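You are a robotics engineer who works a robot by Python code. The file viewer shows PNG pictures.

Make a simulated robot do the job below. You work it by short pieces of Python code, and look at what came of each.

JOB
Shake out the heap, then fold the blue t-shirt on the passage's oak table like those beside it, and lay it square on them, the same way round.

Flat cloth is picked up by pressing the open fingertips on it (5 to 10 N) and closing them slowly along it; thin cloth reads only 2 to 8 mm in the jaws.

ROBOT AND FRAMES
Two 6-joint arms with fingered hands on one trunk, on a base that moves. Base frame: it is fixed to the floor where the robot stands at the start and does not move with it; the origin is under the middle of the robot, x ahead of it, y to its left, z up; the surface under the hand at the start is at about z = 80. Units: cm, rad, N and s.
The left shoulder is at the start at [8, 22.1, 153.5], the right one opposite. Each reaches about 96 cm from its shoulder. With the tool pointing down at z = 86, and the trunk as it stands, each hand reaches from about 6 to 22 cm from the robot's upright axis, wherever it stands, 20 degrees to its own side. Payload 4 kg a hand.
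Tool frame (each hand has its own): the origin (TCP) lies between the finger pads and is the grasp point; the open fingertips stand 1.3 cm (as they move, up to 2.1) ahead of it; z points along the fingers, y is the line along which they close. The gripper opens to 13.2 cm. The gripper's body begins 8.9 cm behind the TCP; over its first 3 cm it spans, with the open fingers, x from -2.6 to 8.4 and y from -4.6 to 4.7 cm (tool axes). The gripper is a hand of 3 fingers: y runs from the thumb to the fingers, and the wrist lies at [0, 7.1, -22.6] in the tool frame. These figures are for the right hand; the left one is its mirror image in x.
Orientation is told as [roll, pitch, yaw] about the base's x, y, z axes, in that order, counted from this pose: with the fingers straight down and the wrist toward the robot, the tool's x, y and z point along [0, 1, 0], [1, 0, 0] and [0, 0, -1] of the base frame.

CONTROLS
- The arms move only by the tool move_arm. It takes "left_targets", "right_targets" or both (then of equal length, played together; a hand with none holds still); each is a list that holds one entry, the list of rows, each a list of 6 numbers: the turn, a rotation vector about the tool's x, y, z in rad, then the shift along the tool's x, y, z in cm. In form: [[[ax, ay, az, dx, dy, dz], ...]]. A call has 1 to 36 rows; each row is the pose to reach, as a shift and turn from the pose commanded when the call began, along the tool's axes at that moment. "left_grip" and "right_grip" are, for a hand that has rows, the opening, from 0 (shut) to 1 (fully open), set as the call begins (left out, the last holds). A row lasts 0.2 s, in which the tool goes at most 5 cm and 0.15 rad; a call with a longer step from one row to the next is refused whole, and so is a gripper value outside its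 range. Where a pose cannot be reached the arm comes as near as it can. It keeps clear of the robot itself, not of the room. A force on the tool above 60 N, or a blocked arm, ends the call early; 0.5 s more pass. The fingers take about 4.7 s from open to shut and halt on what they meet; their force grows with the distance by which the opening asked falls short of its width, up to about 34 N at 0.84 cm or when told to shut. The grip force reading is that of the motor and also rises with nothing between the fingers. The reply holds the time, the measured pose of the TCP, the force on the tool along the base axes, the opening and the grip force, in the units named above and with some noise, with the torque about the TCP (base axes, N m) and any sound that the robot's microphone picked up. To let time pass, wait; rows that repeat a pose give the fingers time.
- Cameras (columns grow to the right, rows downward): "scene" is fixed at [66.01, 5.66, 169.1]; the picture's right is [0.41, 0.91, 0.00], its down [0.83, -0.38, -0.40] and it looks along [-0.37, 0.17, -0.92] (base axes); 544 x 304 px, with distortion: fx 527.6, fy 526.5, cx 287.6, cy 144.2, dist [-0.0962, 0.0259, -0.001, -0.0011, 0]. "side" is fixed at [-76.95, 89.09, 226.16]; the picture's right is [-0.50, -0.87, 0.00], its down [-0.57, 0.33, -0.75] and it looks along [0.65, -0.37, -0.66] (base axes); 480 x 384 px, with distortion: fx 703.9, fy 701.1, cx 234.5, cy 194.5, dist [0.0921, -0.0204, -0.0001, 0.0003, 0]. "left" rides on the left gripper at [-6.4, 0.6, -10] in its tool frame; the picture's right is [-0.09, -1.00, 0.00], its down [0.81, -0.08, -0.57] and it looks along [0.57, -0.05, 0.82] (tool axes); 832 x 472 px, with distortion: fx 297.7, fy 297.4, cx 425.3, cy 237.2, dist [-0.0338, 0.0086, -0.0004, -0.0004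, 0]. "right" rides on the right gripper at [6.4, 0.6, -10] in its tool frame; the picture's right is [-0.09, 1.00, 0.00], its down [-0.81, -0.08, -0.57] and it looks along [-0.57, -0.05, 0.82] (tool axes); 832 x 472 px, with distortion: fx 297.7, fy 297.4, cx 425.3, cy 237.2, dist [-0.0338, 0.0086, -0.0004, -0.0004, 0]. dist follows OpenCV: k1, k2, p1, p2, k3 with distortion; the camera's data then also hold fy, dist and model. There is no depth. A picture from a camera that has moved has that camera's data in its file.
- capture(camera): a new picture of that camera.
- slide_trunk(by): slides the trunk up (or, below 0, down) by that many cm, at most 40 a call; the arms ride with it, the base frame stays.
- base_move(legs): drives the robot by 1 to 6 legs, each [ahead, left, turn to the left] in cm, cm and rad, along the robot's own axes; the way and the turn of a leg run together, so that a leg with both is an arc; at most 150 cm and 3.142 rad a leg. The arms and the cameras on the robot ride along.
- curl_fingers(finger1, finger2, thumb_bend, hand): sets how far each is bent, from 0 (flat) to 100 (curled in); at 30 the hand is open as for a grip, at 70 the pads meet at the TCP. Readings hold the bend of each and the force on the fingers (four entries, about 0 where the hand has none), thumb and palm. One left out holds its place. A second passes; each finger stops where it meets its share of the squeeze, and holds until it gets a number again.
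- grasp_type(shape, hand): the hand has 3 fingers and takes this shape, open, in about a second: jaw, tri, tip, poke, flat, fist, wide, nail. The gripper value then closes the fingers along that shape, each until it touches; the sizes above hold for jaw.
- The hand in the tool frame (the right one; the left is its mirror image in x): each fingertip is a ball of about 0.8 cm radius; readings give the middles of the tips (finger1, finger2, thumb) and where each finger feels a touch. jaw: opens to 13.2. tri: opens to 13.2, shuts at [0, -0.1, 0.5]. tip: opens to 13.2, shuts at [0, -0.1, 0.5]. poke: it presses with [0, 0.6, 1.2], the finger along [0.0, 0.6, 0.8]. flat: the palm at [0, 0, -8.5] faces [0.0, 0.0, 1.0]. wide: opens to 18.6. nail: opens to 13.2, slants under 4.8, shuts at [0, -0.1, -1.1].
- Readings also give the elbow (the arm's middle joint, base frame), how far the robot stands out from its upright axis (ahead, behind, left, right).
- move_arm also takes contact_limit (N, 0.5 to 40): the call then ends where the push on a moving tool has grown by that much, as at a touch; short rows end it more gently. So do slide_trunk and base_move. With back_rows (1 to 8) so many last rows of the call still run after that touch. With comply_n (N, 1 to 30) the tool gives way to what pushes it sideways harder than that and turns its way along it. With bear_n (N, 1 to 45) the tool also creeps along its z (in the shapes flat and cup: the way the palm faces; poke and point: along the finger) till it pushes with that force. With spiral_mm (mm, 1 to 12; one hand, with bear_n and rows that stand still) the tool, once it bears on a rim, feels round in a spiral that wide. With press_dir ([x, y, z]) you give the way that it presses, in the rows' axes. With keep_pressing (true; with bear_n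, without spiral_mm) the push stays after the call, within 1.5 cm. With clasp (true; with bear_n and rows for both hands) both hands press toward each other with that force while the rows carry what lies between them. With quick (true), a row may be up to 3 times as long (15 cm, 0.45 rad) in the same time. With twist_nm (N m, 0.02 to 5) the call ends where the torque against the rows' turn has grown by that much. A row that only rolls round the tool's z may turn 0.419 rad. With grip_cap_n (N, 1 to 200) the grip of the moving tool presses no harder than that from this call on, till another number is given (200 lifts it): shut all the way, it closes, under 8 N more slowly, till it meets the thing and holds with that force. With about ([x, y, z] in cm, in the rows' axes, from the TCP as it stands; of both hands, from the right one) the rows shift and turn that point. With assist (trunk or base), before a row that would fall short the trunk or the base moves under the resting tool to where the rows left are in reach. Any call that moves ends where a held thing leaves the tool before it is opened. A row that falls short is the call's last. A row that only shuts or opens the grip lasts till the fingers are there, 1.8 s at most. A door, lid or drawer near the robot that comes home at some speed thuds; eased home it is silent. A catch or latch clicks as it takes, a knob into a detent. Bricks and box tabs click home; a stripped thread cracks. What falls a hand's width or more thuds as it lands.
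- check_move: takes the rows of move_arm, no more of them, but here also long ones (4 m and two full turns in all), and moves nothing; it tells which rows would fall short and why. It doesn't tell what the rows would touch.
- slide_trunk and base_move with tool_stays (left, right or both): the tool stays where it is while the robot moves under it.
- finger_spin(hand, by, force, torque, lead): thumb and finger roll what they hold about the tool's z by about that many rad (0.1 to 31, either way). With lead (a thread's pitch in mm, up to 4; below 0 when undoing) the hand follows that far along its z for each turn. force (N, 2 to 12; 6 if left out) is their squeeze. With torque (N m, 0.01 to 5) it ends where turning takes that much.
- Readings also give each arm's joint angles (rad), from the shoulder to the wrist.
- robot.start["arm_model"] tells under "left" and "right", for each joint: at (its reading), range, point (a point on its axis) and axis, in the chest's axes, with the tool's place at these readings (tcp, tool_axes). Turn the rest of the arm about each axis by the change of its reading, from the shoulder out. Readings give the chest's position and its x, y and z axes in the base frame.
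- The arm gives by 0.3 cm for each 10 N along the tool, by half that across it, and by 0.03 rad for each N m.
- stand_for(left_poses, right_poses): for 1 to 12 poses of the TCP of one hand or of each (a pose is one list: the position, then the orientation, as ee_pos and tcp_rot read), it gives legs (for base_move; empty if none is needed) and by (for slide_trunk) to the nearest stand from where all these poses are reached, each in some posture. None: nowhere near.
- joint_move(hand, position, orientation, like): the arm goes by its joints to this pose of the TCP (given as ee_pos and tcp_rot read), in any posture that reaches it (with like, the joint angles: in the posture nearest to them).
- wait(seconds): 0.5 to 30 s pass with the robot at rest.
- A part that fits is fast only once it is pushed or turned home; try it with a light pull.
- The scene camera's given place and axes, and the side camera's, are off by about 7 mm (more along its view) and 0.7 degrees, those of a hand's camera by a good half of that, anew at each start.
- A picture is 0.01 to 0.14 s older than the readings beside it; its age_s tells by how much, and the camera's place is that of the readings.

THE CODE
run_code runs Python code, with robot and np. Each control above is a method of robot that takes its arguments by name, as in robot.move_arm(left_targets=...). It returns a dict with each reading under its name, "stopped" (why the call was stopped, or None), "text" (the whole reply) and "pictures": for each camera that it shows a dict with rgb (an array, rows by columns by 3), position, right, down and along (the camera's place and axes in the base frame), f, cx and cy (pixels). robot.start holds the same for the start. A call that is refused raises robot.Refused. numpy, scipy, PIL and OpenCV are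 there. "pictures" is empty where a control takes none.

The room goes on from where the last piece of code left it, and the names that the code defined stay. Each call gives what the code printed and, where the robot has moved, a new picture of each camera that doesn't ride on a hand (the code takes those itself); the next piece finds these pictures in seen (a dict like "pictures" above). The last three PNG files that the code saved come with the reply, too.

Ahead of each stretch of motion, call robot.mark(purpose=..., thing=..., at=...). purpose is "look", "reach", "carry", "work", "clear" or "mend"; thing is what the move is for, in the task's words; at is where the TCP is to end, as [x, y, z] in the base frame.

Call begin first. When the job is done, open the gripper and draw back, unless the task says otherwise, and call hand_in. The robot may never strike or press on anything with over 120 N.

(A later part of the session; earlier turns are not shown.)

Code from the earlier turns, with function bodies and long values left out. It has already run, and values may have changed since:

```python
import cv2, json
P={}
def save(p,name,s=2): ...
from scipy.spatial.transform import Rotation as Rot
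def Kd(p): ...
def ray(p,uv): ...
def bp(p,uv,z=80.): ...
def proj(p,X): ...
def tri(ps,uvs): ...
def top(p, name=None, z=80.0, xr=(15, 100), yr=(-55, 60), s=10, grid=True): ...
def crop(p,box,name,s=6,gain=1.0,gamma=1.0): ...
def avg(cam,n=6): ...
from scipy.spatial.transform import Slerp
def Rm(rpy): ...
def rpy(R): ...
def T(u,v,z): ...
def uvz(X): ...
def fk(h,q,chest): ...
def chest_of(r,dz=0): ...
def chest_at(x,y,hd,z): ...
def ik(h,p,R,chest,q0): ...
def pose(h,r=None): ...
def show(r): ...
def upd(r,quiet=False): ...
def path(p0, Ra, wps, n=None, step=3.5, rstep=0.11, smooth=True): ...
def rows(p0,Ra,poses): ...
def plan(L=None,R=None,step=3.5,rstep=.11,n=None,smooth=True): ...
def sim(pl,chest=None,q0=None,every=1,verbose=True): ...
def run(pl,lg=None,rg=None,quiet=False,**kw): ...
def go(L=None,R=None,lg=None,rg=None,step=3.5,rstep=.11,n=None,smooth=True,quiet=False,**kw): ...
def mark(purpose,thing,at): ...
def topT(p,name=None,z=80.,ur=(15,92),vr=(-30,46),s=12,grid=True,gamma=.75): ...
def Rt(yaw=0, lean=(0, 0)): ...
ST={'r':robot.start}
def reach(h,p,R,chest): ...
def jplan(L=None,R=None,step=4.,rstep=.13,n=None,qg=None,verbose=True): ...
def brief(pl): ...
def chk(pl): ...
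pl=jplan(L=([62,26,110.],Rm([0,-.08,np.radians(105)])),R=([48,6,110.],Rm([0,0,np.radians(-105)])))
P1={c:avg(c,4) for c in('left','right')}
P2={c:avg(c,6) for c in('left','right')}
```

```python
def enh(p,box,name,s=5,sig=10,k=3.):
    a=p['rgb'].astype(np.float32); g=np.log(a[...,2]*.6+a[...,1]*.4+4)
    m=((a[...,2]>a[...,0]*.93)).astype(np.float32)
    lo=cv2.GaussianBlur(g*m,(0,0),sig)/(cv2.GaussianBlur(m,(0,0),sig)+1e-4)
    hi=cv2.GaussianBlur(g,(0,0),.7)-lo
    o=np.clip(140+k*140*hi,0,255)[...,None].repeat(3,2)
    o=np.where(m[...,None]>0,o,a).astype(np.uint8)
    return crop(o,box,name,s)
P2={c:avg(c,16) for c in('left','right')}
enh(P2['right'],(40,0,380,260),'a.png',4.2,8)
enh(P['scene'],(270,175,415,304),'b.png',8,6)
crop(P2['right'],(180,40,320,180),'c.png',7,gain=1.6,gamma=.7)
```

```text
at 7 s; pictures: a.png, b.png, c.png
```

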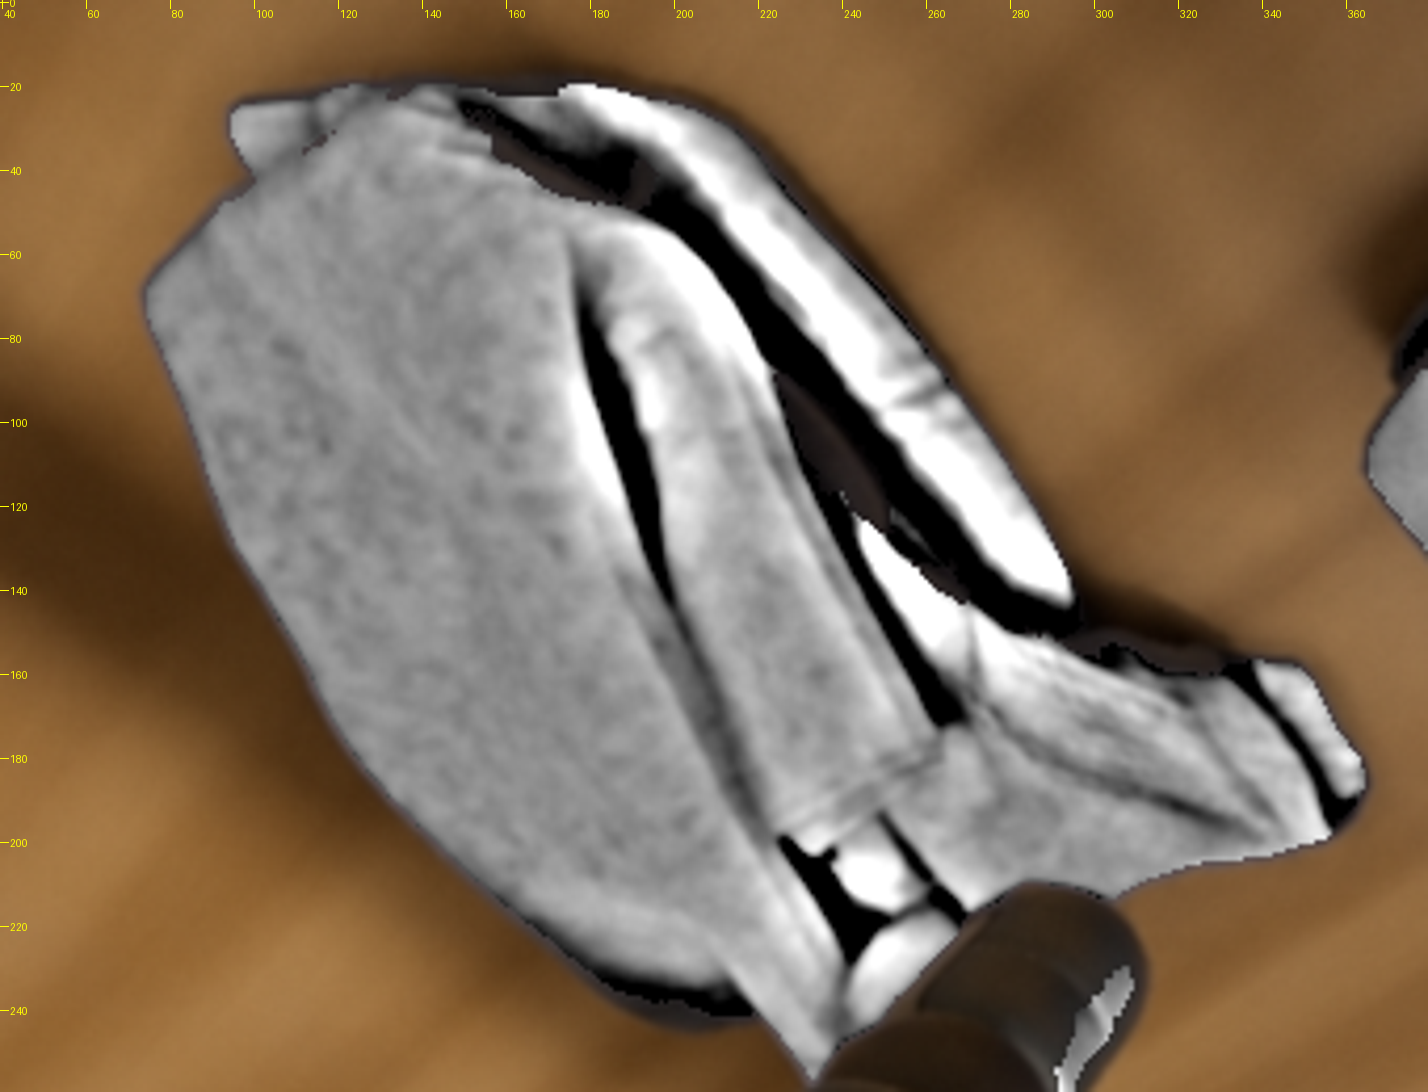

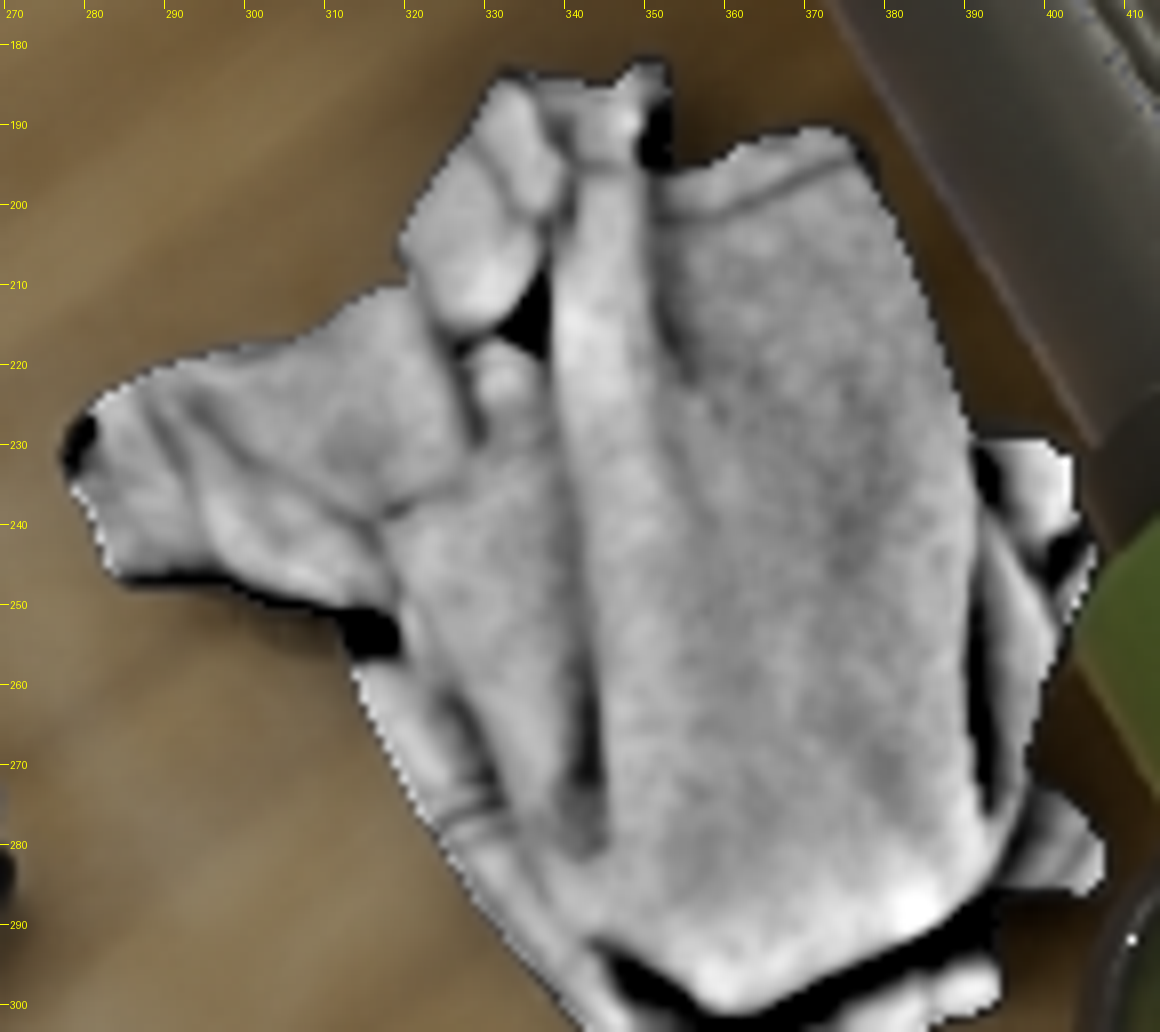

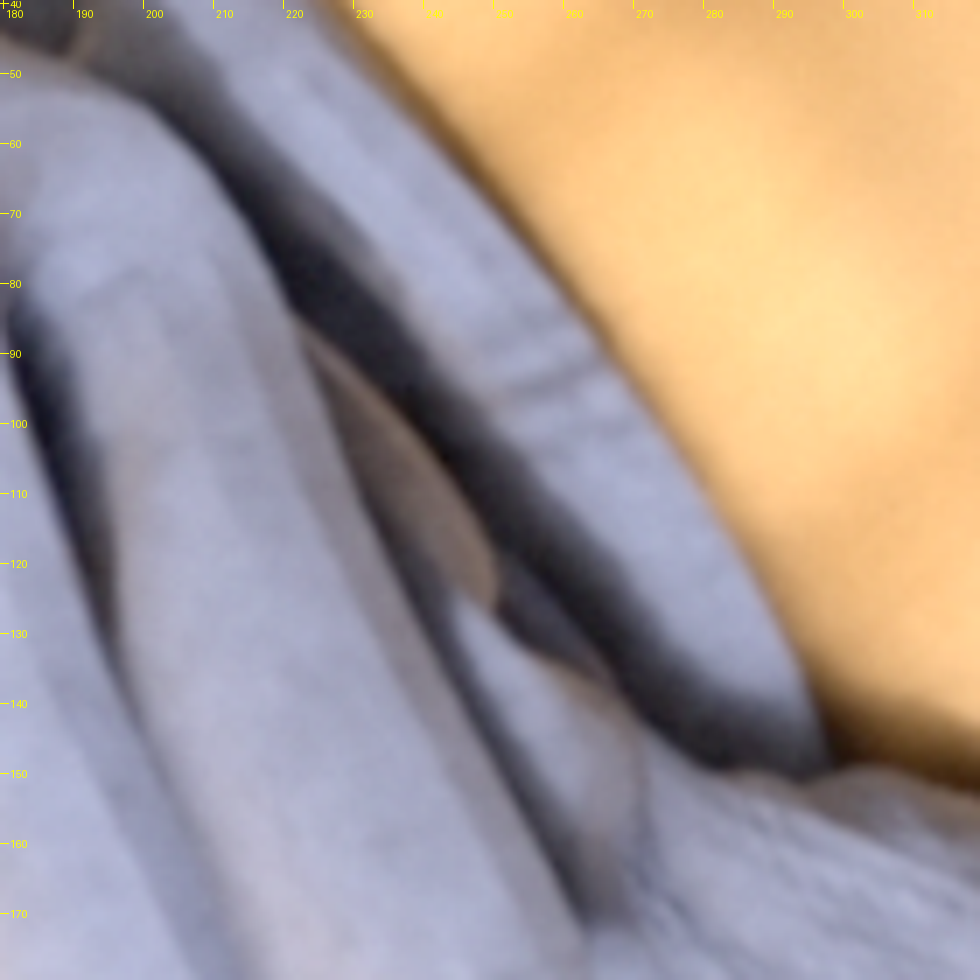

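```python
a=tri([P2['left'],P1['right'],P2['right'],P['left']],[(440,114),(205,24),(94,24),(639,193)]);print('far corner',a,uvz(a[0]))
a=tri([P2['left'],P['left']],[(400,111),(635,226)]);print('2nd corner',a,uvz(a[0]))
a=tri([P2['left'],P1['right'],P2['right'],P['right']][:3],[(473,308),(375,149),(357,197)]);print('near tip',a,uvz(a[0]))
a=tri([P2['left'],P1['right'],P2['right']],[(489,285),(372,120),(350,157)]);print('near tip2',a,uvz(a[0]))
a=tri([P1['right'],P2['right']],[(310,73),(257,94)]);print('seam',a,uvz(a[0]))
a=tri([P['right'],P1['right'],P2['right']],[(272,59),(386,80),(363,108)]);print('stackB',a,uvz(a[0]))
a=tri([P['right'],P1['right']],[(436/1.5,546/1.5),(820,87)]);print('table corner',a,uvz(a[0]))
a=tri([P['right'],P1['right'],P1['left']],[(91,131),(468,214),(486,321)]);print('stackA',a,uvz(a[0]))
topT(P2['left'],'a.png',z=81,ur=(40,75),vr=(-10,25),s=28)
topT(P2['right'],'b.png',z=81,ur=(35,70),vr=(-10,25),s=28)
```

```text
far corner (array([62.53, 25.91, 81.27]), [0.31, 0.2, 0.1, 0.36]) [67.2  8.5 81.3]
2nd corner (array([60.89, 29.57, 79.18]), [0.12, 0.12]) [66.5 12.5 79.2]
near tip (array([43.81, 14.24, 82.32]), [0.16, 0.18, 0.1]) [46.   2.2 82.3]
near tip2 (array([47.01, 13.47, 80.95]), [0.3, 0.21, 0.09]) [48.9  0.6 81. ]
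seam (array([54.49, 17.41, 82.06]), [0.03, 0.03]) [57.2  2.4 82.1]
stackB (array([51.02,  9.14, 86.25]), [0.4, 0.24, 0.16]) [51.6 -4.6 86.2]
table corner (array([ 31.33, -41.05,  79.47]), [0.13, 0.13]) [ 19.4 -47.9  79.5]
stackA (array([32.08,  5.62, 85.34]), [0.29, 0.27, 0.12]) [32.4 -3.  85.3]
at 7 s; pictures: a.png, b.png
```

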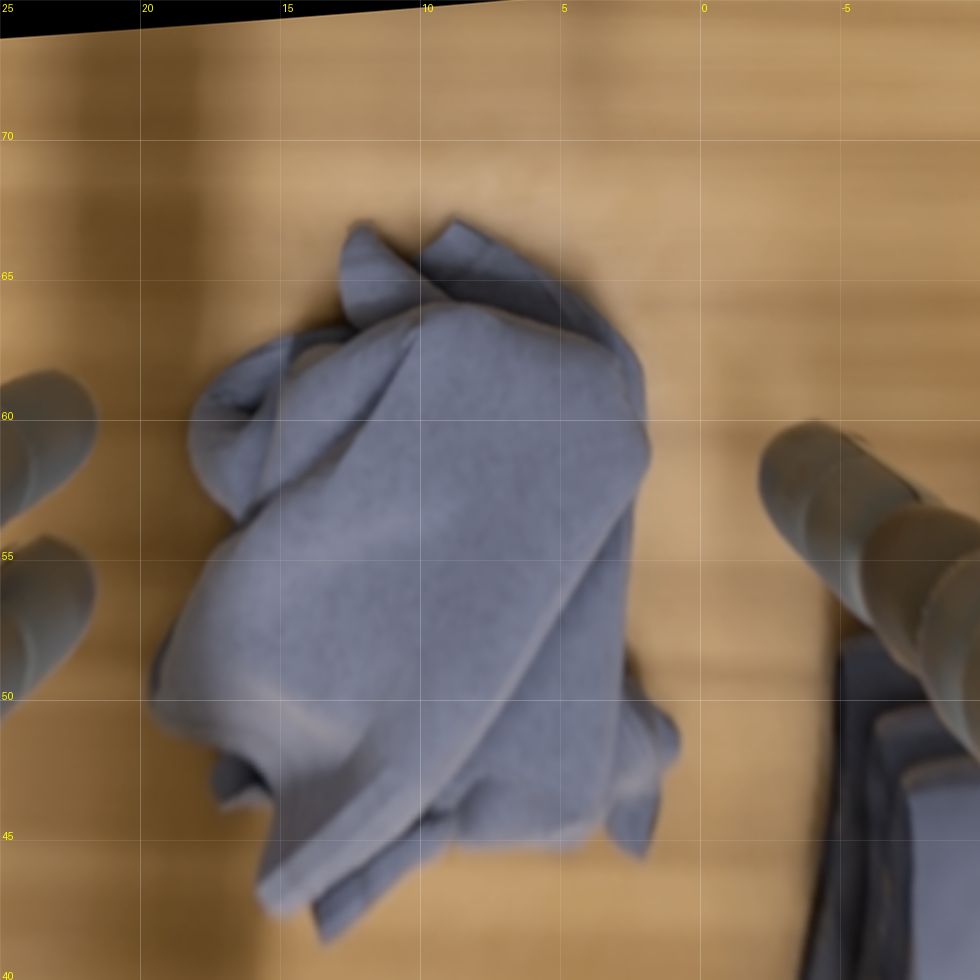

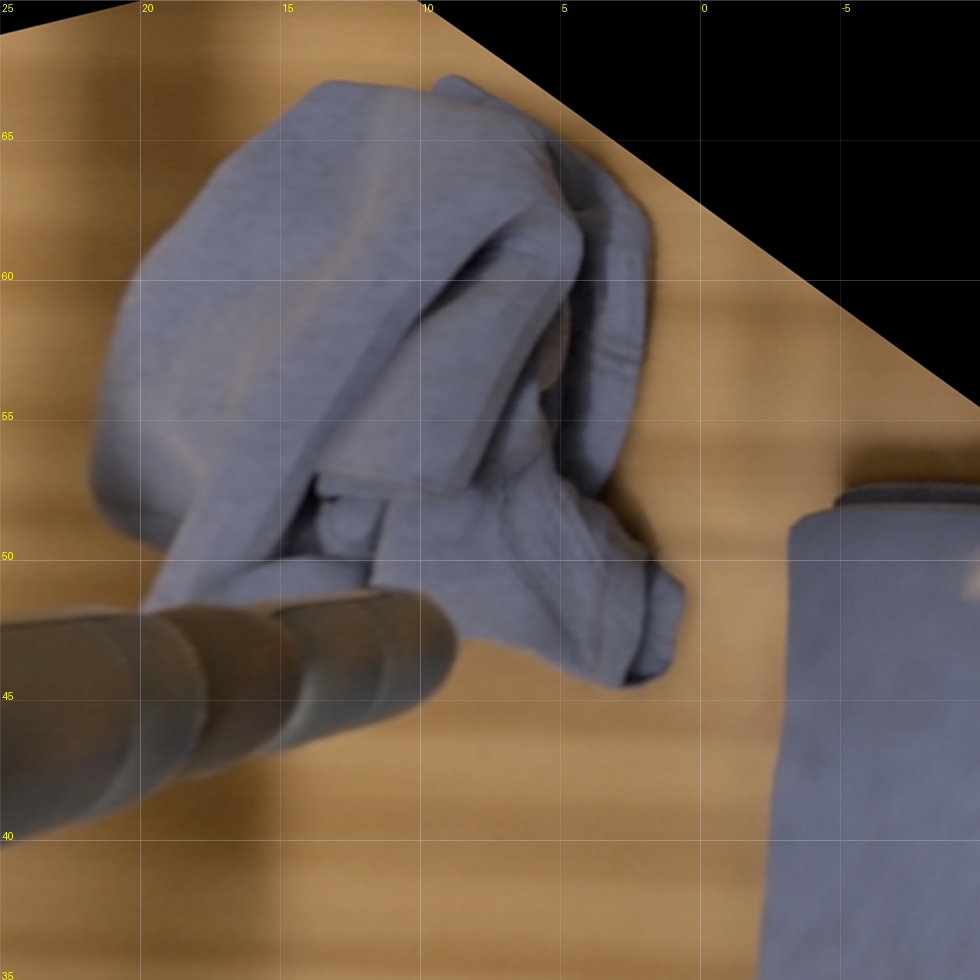

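```python
r=ST['r']; print(r['left_fingertips'],r['right_fingertips'],r['left_bend'])
RL=Rt(np.radians(95)); RRt=Rt(np.radians(-145))
pl=plan(L=[(T(66,9.3,85),RL)],R=[(T(47.6,1.5,92),Rt(np.radians(-140))),(T(47.8,3.0,85),RRt)],step=3)
sim(pl);chk(pl)
pl2=plan(L=[(T(66,9.3,81),RL)],R=[(T(47.8,3.0,81),RRt)],step=3);sim(pl2);chk(pl2)
```

```text
[[-1.23, 5.42, 0.51], [1.22, 5.42, 0.56], [0.05, -5.44, 0.41]] [[1.16, 5.36, 0.5], [-1.29, 5.41, 0.53], [0.02, -5.46, 0.35]] [42.0, 42.0, 42.0]
left maxerr 0.00 last 0.00 jump 0.05 q [ 0.21  0.39  0.    1.3   0.69 -1.57  1.76] elbow zmin 107.2 v 17.4 18.2 wrist u max 66.3 v 14.3 16.4 zmin 107.6
right maxerr 0.32 last 0.32 jump 0.11 q [-0.77  0.22  0.    1.55  0.1  -1.07  3.  ] elbow zmin 104.7 v -19.6 -17.7 wrist u max 43.4 v -10.0 -1.3 zmin 107.5
every row is in reach
left maxerr 0.00 last 0.00 jump 0.07 q [ 0.21  0.39  0.    1.18  0.69 -1.48  1.68] elbow zmin 107.3 v 17.4 18.2 wrist u max 66.3 v 14.3 16.4 zmin 103.6
right maxerr 0.15 last 0.15 jump 0.10 q [-0.77  0.21  0.    1.43  0.09 -0.96  3.  ] elbow zmin 104.3 v -20.2 -17.8 wrist u max 43.6 v -11.5 -1.2 zmin 103.5
every row is in reach
at 7 s; pictures: scene, side
```

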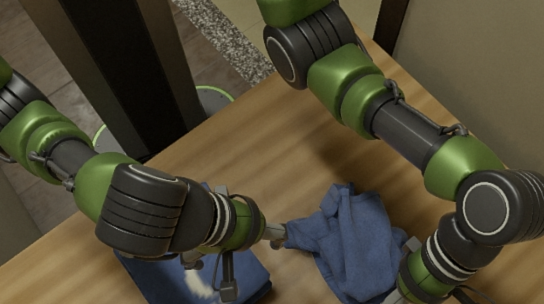

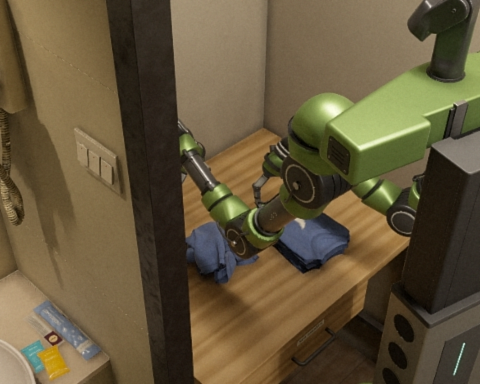

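```python
RRt=Rt(np.radians(-140))
mark('reach','blue t-shirt',T(66,9.3,84.5))
r=go(L=[(T(66.2,9.3,84.5),RL)],R=[(T(47.6,1.8,92),Rt(np.radians(-135))),(T(47.7,2.9,85),RRt)],step=3,lg=.56,rg=.5)
def hands(n=3,box=(0,0,832,472),s=1.6,gamma=.7):
    Q={c:avg(c,n) for c in('left','right')}
    crop(Q['left'],box,'a.png',s,gamma=gamma);crop(Q['right'],box,'b.png',s,gamma=gamma); return Q
Q=hands()
```

```text
left pos [61.55, 26.45, 84.37] uvz [66.3  9.3 84.4] rot [0.0, 0.0, 1.923] F [-1.2, 1.2, 1.2] gap 7.36 gF 0.0 q [ 0.21  0.38  0.    1.3   0.69 -1.56  1.75]
right pos [45.35, 15.43, 84.97] uvz [47.8  2.9 85. ] rot [0.0, 0.0, -2.176] F [-0.1, -0.6, 0.1] gap 6.5 gF 0.1 q [-0.76  0.21  0.    1.56  0.15 -1.09  2.92]
t 9.7 stopped None chest [0.34, 0.14, 140.47] [0.53, 0.08, -0.002]
  > left joints allow a turn about the tool's z of: [0.873, -1.047]
  > right joints allow a turn about the tool's z of: [0.0, -1.92]
at 10 s; pictures: scene, side, a.png, b.png
```

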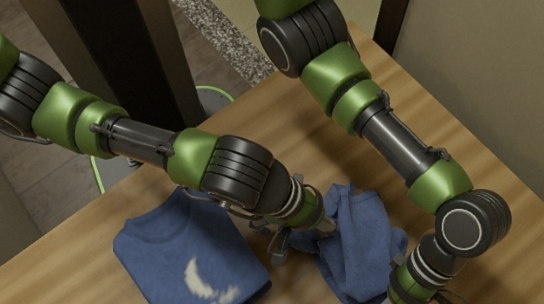

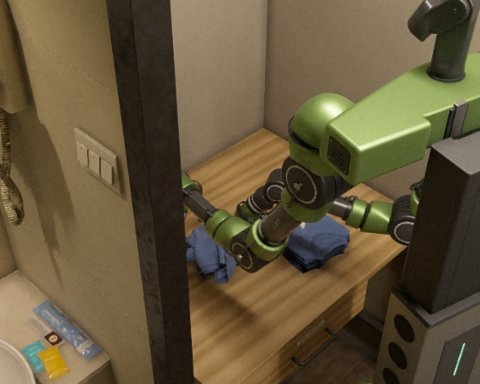

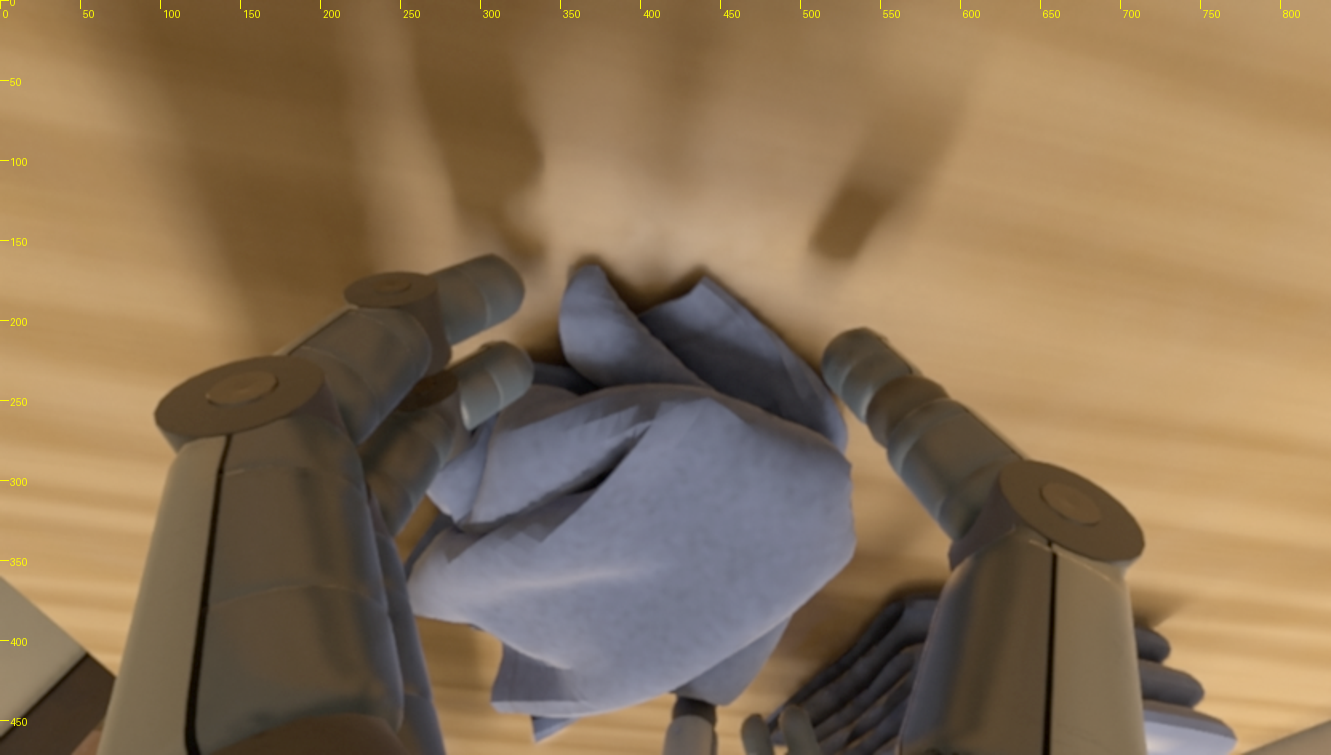

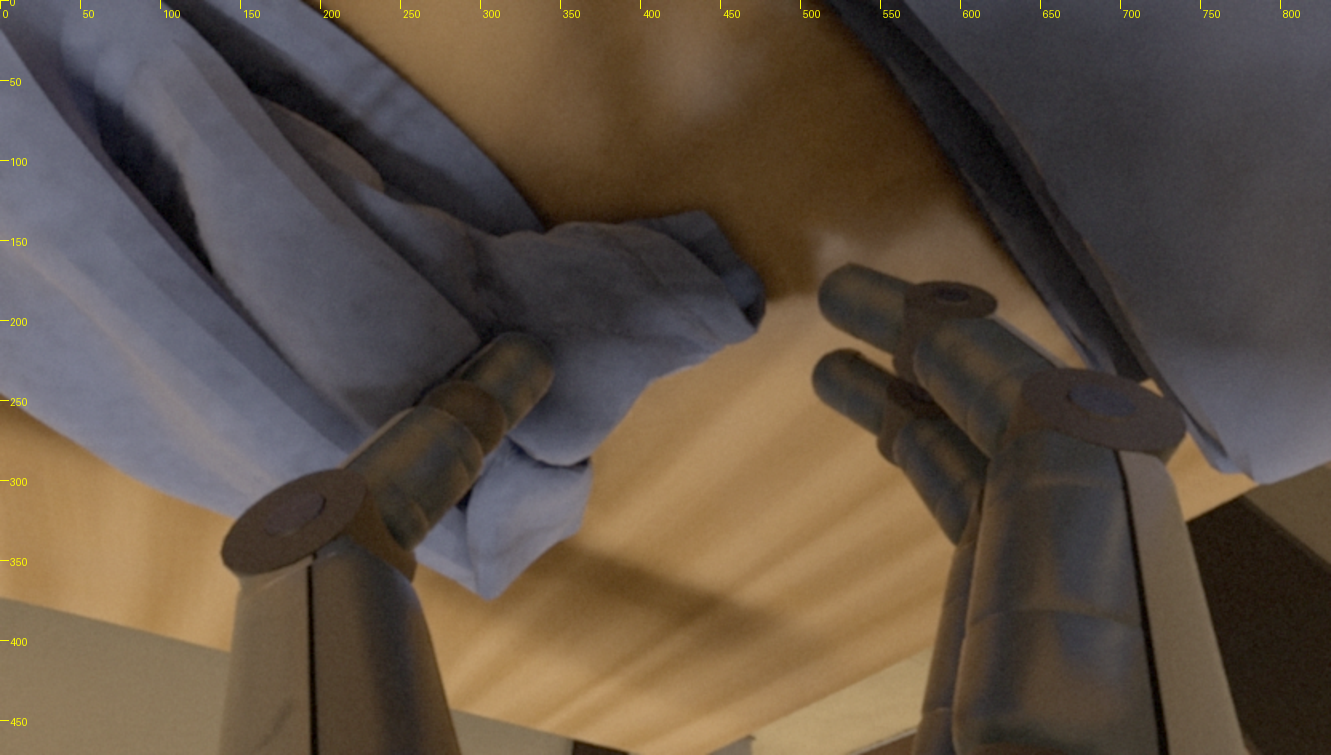

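```python
mark('reach','blue t-shirt',T(65.3,9.4,81.2))
r=go(L=[(T(65.3,9.4,82.2),RL)],R=[(T(47.9,3.0,82.4),RRt)],step=1.5,quiet=True)
def still(n): return [[[0.]*6]*n]
r=upd(robot.move_arm(left_targets=still(6),right_targets=still(6),bear_n=6))
```

```text
left pos [60.46, 26.23, 81.76] uvz [65.2  9.3 81.8] rot [0.002, 0.0, 1.932] F [-0.2, 1.0, 2.0] gap 7.36 gF 0.1 q [ 0.21  0.35  0.    1.26  0.69 -1.51  1.72]
right pos [45.43, 15.5, 82.18] uvz [47.9  3.  82.2] rot [0.0, 0.007, -2.176] F [-0.7, -0.9, 4.3] gap 6.52 gF 0.0 q [-0.76  0.2   0.    1.48  0.16 -1.    2.9 ]
t 12.1 stopped None chest [0.29, 0.11, 140.47] [0.53, 0.08, -0.002]
  > left joints allow a turn about the tool's z of: [1.047, -1.047]
  > right joints allow a turn about the tool's z of: [0.0, -2.094]
at 12 s; pictures: scene, side
```

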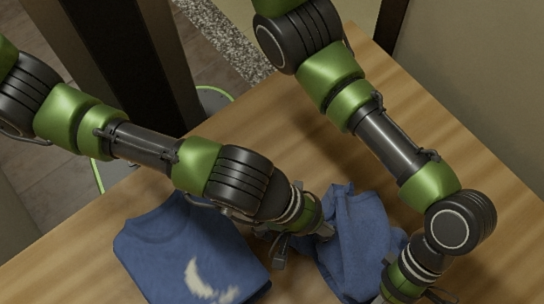

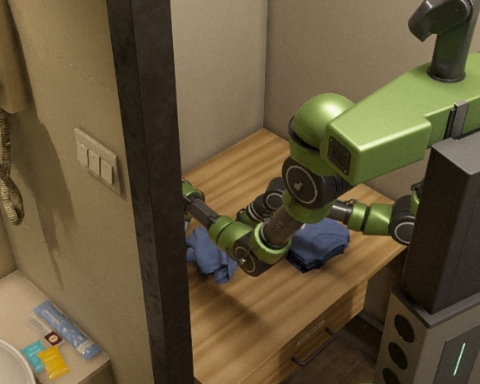

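```python
print(r['text'])
Q=hands()
```

```text
time_s: 12.1
left_ee_pos: [60.46, 26.23, 81.76]
left_tcp_rot: [0.002, 0.0, 1.932]
left_force: [-0.2, 1.0, 2.0]
left_mean force: [-0.63, 1.17, 1.92]
left_wrist_torque: [-0.12, 0.0, 0.0]
left_finger_gap: 7.36
left_grasp_force: 0.1
left_shape: jaw
left_bend: [48.0, 48.0, 48.0]
left_finger forces: [0.1, 0.1, 0.1, 0.0, 0.1, 0.0]
left_fingertips: [[-1.21, 4.51, 0.51], [1.24, 4.49, 0.52], [0.0, -4.64, 0.35]]
left_joint angles: [0.211, 0.354, 0.0, 1.264, 0.691, -1.511, 1.716]
left_elbow: [24.2, 25.6, 106.6]
right_ee_pos: [45.43, 15.5, 82.18]
right_tcp_rot: [0.0, 0.007, -2.176]
right_force: [-0.7, -0.9, 4.3]
right_mean force: [-0.7, -0.86, 3.6]
right_wrist_torque: [0.15, -0.15, 0.01]
right_finger_gap: 6.52
right_grasp_force: 0.0
right_shape: jaw
right_bend: [50.0, 50.0, 50.0]
right_finger forces: [0.1, 0.1, 0.1, 0.0, 0.0, 0.0]
right_fingertips: [[1.23, 4.1, 0.46], [-1.2, 4.11, 0.45], [0.03, -4.21, 0.42]]
right_joint angles: [-0.761, 0.204, 0.0, 1.485, 0.157, -0.997, 2.901]
right_elbow: [16.2, -14.3, 104.5]
left joints allow a turn about the tool's z of: [1.047, -1.047]
right joints allow a turn about the tool's z of: [0.0, -2.094]
trunk travel left (down, up): [-65.8, 18.2]
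robot x, y, heading: [0.53, 0.08, -0.002]
stands out: [69.0, 29.0, 39.0, 32.0]
chest position: [0.29, 0.11, 140.47]
chest axes: [[1.0, 0.0, -0.0021], [0.0, 1.0, -0.0008], [0.0021, 0.0008, 1.0]]
at 12 s; pictures: a.png, b.png
```

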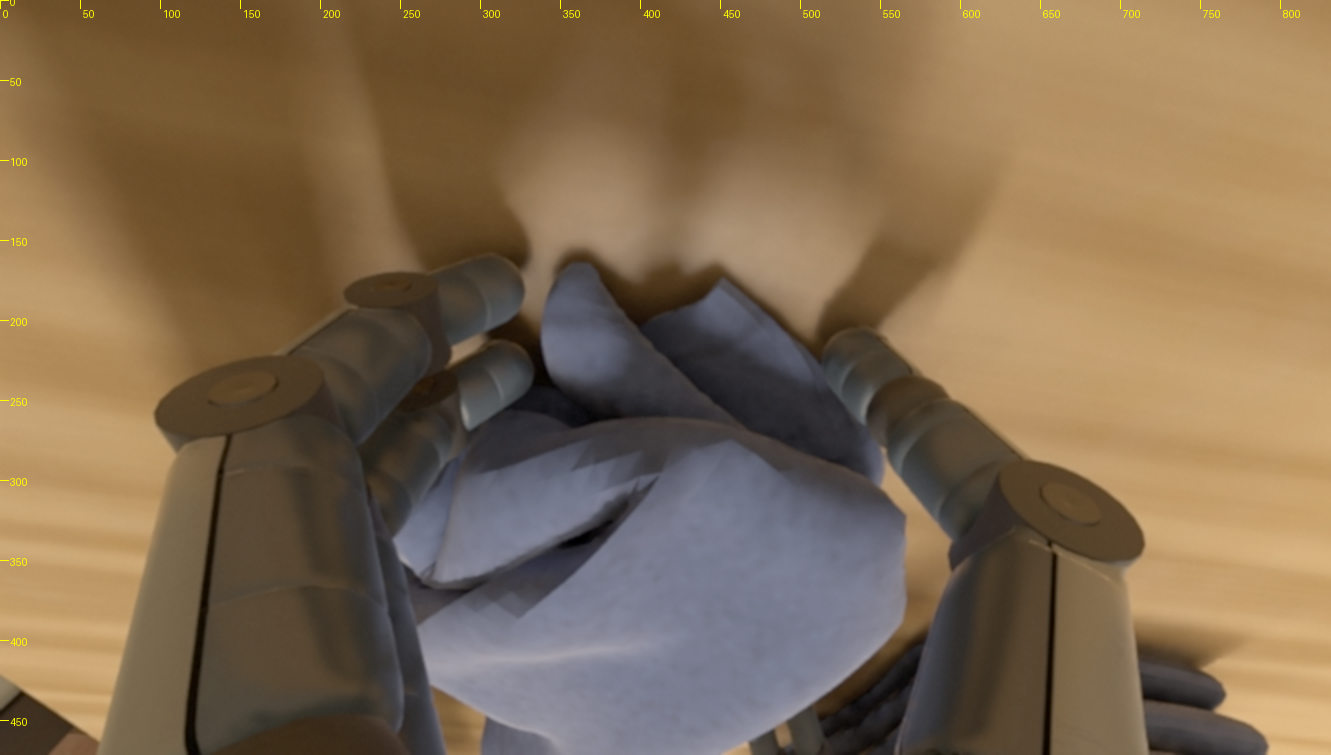

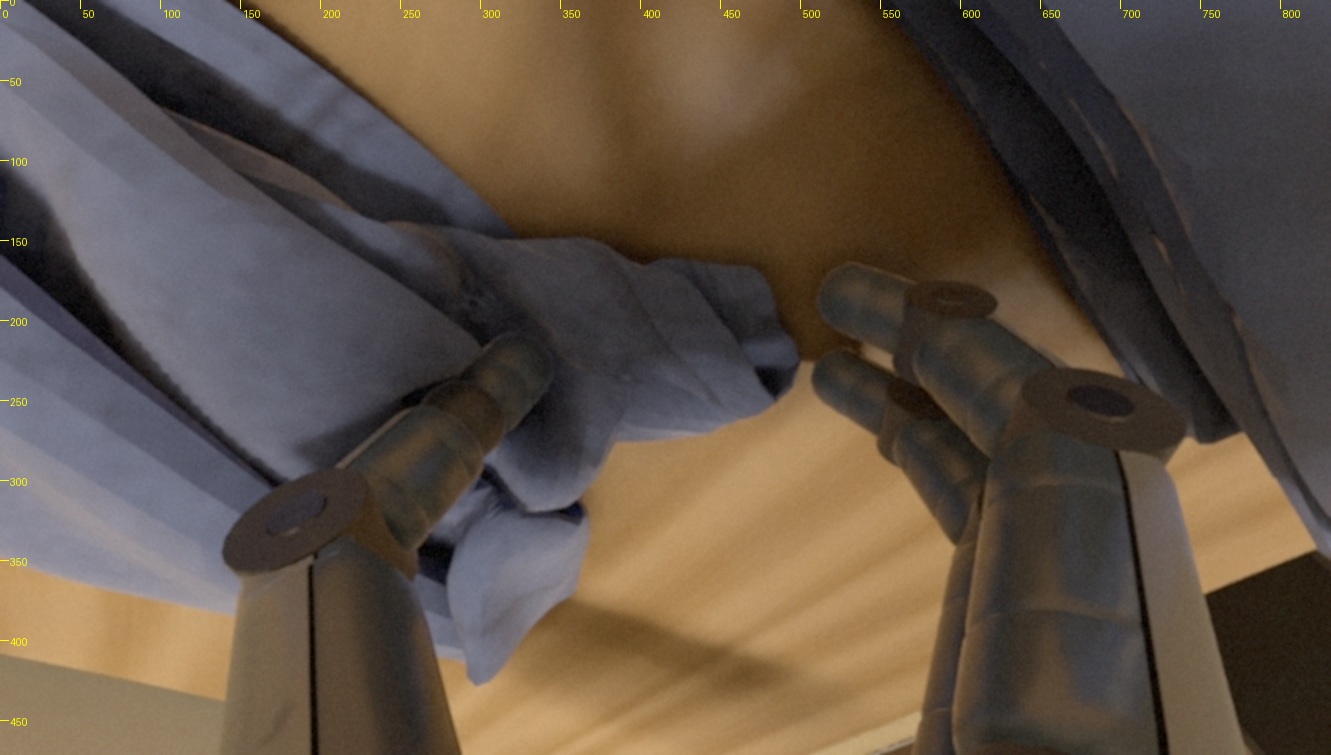

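```python
rt=[[[.08*min(1,(i+1)/3),0,0,0,0,.3*min(1,(i+1)/3)] for i in range(7)]]
lt=[[[0,0,0,0,0,.4*min(1,(i+1)/3)] for i in range(7)]]
r=upd(robot.move_arm(left_targets=lt,right_targets=rt,bear_n=6))
print(r['left_finger forces'],r['right_finger forces'])
if r['left_force'][2]>4:
    r=upd(robot.move_arm(left_targets=still(14),right_targets=still(14),left_grip=0,right_grip=0,bear_n=5))
    print(r['left_finger forces'],r['right_finger forces'],r['left_fingertips'],r['right_fingertips'])
Q=hands()
```

```text
left pos [60.45, 26.26, 81.4] uvz [65.2  9.4 81.4] rot [0.0, -0.004, 1.932] F [-1.3, -0.4, 5.6] gap 7.36 gF 0.1 q [ 0.21  0.36  0.    1.25  0.69 -1.5   1.71]
right pos [45.46, 15.45, 81.82] uvz [47.9  2.9 81.8] rot [0.007, 0.084, -2.176] F [-1.1, -1.1, 5.5] gap 6.55 gF 0.1 q [-0.76  0.16  0.    1.51  0.18 -0.91  2.88]
t 13.8 stopped None chest [0.21, 0.05, 140.48] [0.53, 0.08, -0.002]
  > left joints allow a turn about the tool's z of: [1.047, -1.047]
  > right joints allow a turn about the tool's z of: [0.0, -2.269]
[1.6, 1.6, 0.0, 0.1, 0.5, 0.0] [0.1, 1.3, 0.1, 0.0, 0.0, 0.0]
left pos [60.46, 26.29, 81.51] uvz [65.3  9.4 81.5] rot [0.002, 0.0, 1.932] F [0.5, 0.9, 3.7] gap 0.0 gF 33.8 q [ 0.21  0.36  0.    1.25  0.69 -1.51  1.71]
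right pos [45.51, 15.54, 81.69] uvz [48.   3.  81.7] rot [0.007, 0.084, -2.176] F [0.2, -0.2, 5.1] gap 1.2 gF 33.9 q [-0.76  0.16  0.    1.51  0.18 -0.9   2.88]
t 20.4 stopped None chest [0.27, 0.11, 140.47] [0.53, 0.08, -0.002]
  > left joints allow a turn about the tool's z of: [1.047, -1.047]
  > right joints allow a turn about the tool's z of: [0.0, -2.269]
[0.0, 2.4, 0.0, 0.0, 0.1, 0.1] [0.2, 0.0, 0.1, 0.1, 0.0, 0.1] [[-1.21, -0.47, 0.29], [1.17, 0.59, 0.7], [0.1, -0.41, 0.29]] [[1.2, -0.35, 0.22], [-1.26, -0.13, 0.33], [0.02, -2.27, 0.23]]
at 20 s; pictures: scene, side, a.png, b.png
```

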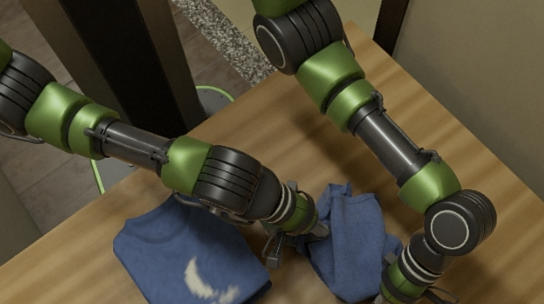

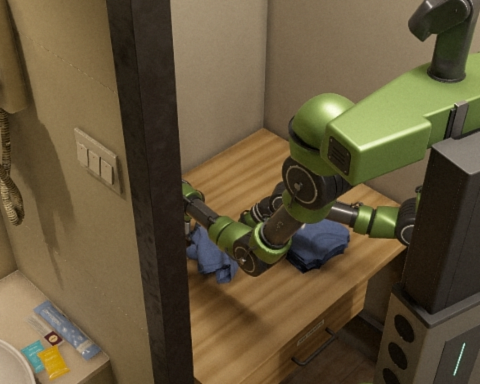

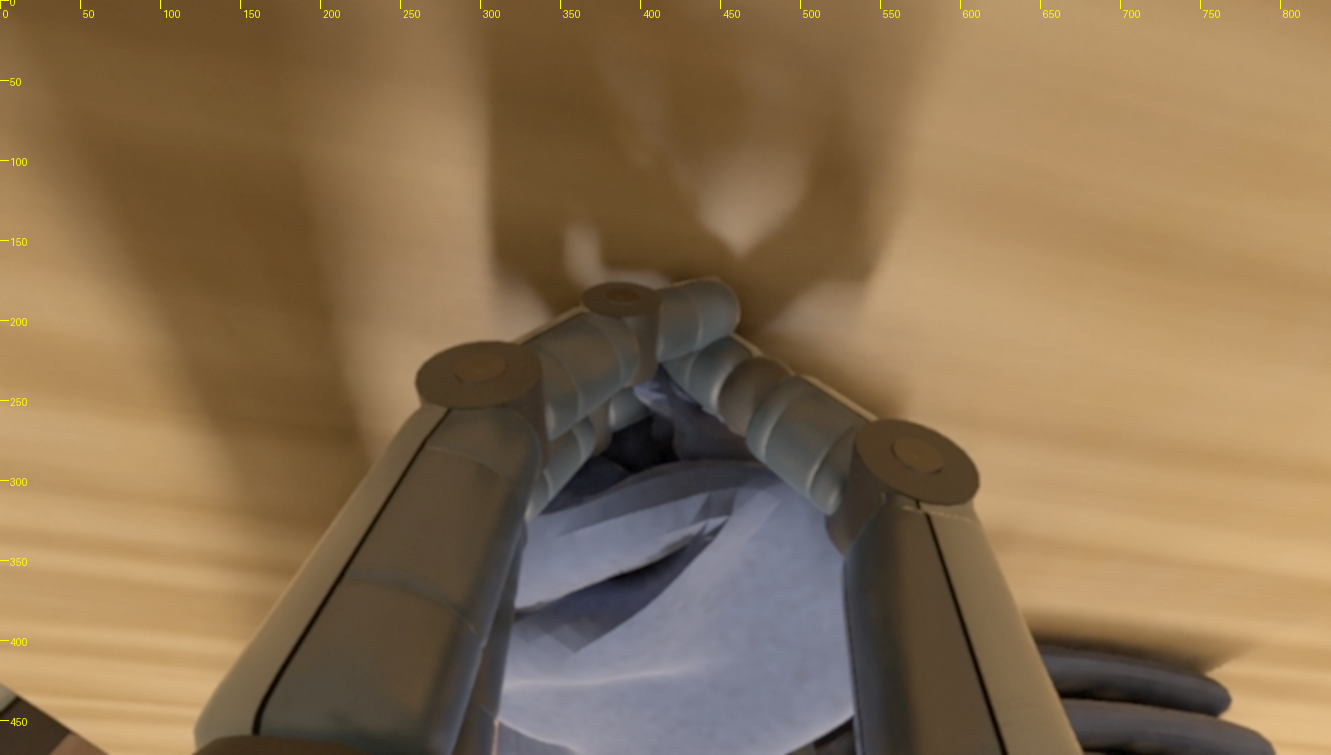

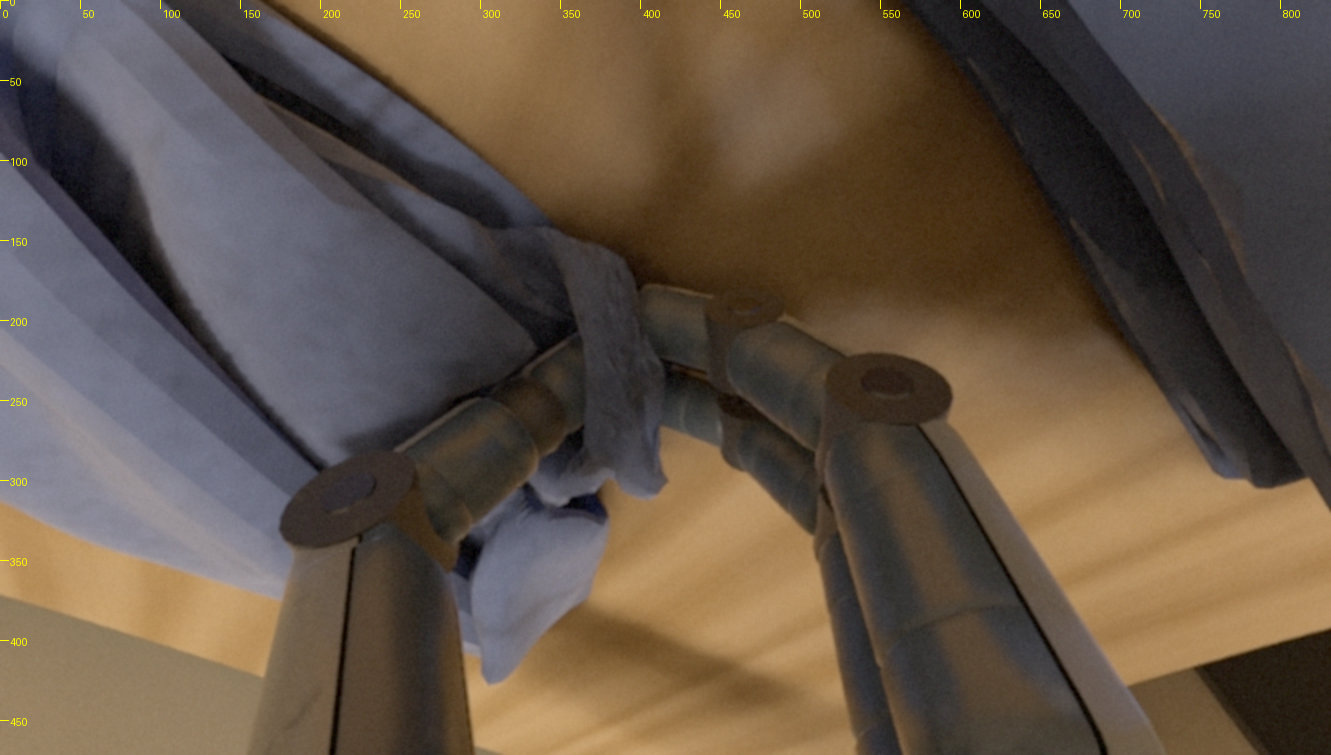

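```python
mark('work','blue t-shirt',T(65.3,9.4,98.5))
r=upd(robot.slide_trunk(by=17))
Q=hands()
```

```text
left pos [60.47, 26.36, 98.25] uvz [65.3  9.5 98.2] rot [0.002, 0.0, 1.932] F [-1.0, 0.6, 1.4] gap 0.0 gF 34.0 q [ 0.22  0.35  0.    1.25  0.69 -1.5   1.7 ]
right pos [45.43, 15.54, 98.25] uvz [47.9  3.  98.2] rot [0.007, 0.077, -2.176] F [-0.7, -0.5, -0.6] gap 1.18 gF 34.2 q [-0.76  0.16  0.    1.5   0.18 -0.9   2.88]
t 22.9 stopped None chest [0.34, 0.15, 157.47] [0.53, 0.08, -0.002]
at 23 s; pictures: scene, side, a.png, b.png
```

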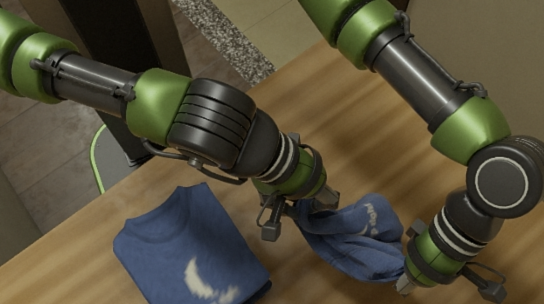

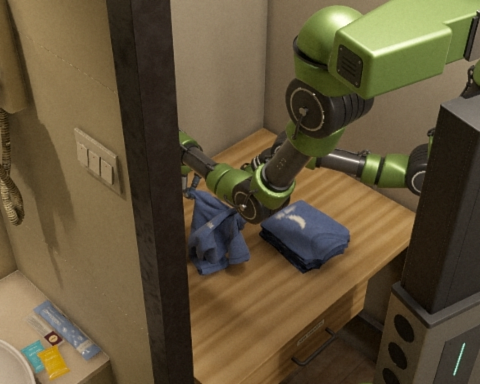

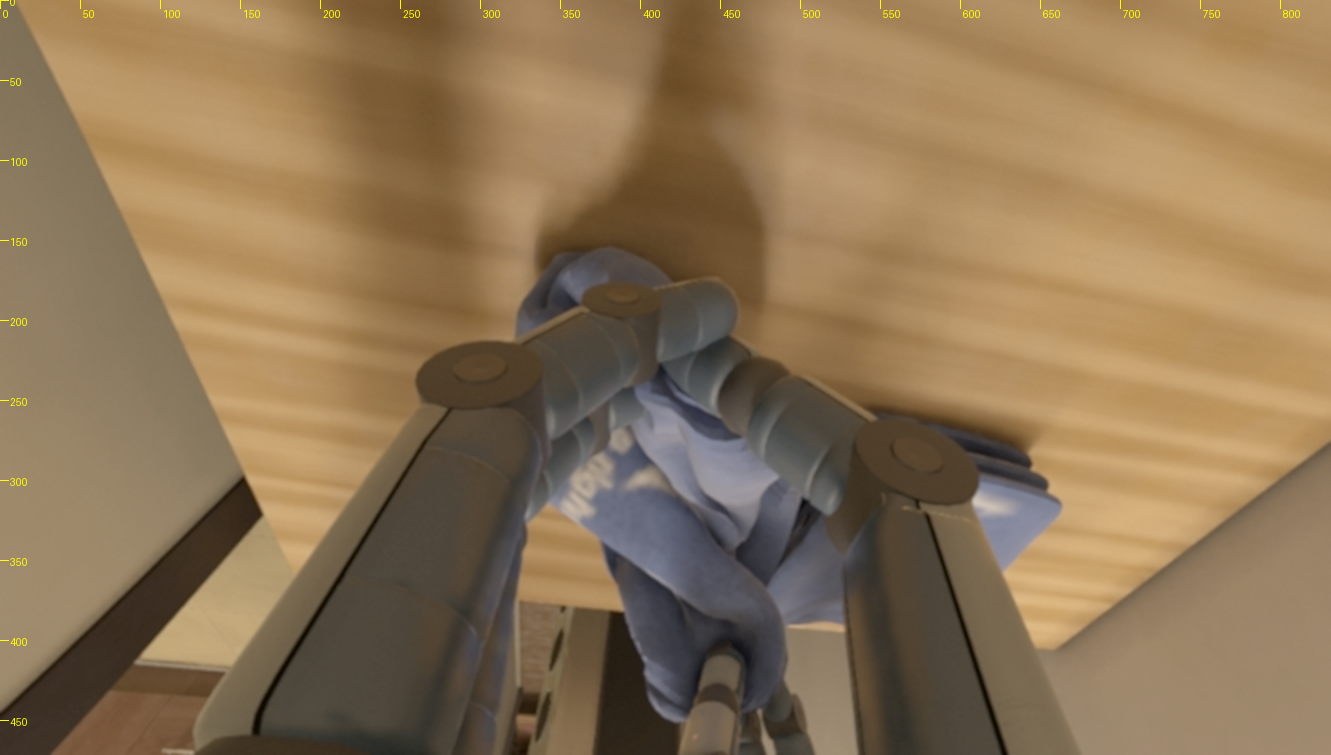

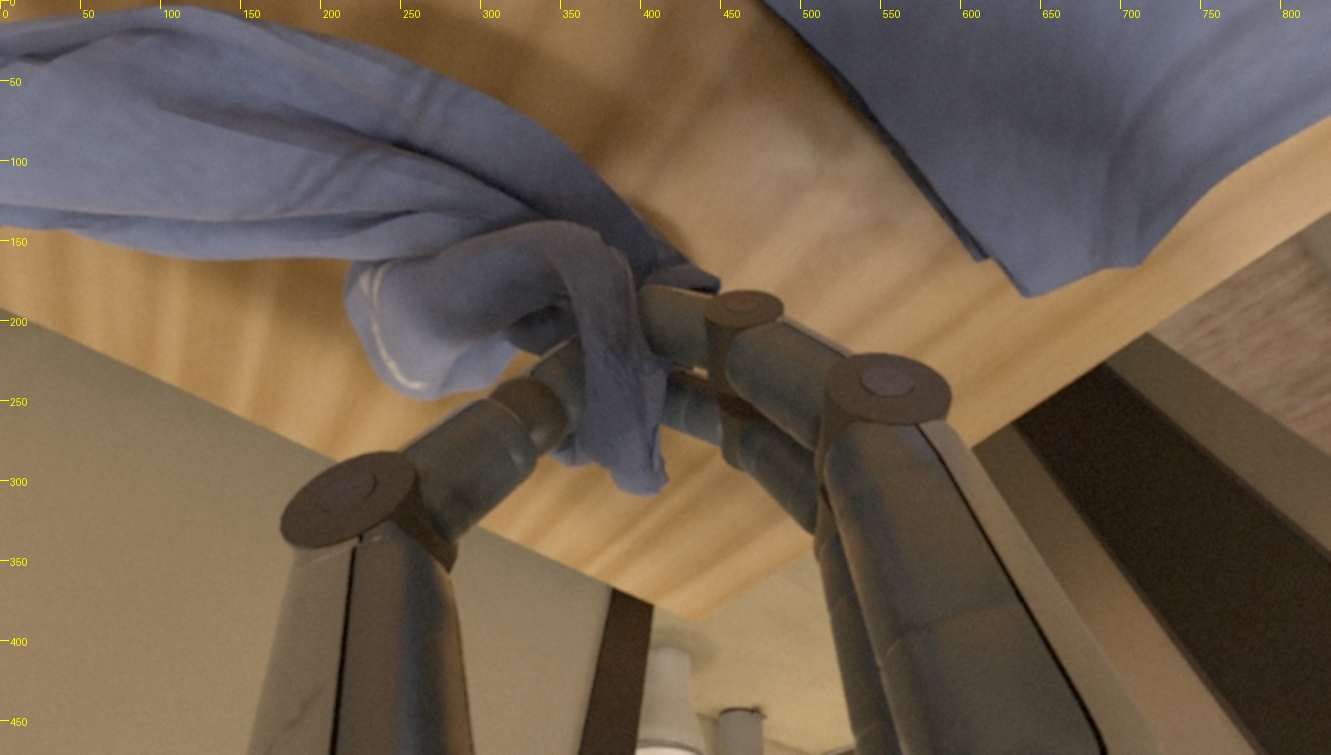

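```python
pl=plan(L=[(T(68,17,114),Rt(np.radians(105),(.1,0))),(T(69,23,128),Rt(np.radians(110),(.3,0)))],R=[(T(45,5,114),Rt(np.radians(-135))),(T(42,4,128),Rt(np.radians(-128),(.15,.15)))],step=3)
sim(pl);r=chk(pl)
```

```text
left maxerr 0.00 last 0.00 jump 0.07 q [ 0.49  0.51  0.    1.88  0.79 -1.86  2.04] elbow zmin 123.8 v 18.7 23.9 wrist u max 64.7 v 17.6 29.7 zmin 123.0
right maxerr 0.00 last 0.00 jump 0.08 q [-0.78  0.3   0.    2.22  0.29 -1.65  2.9 ] elbow zmin 121.3 v -18.4 -16.1 wrist u max 41.0 v -4.8 -0.1 zmin 122.6
every row is in reach
at 27 s; pictures: scene, side
```

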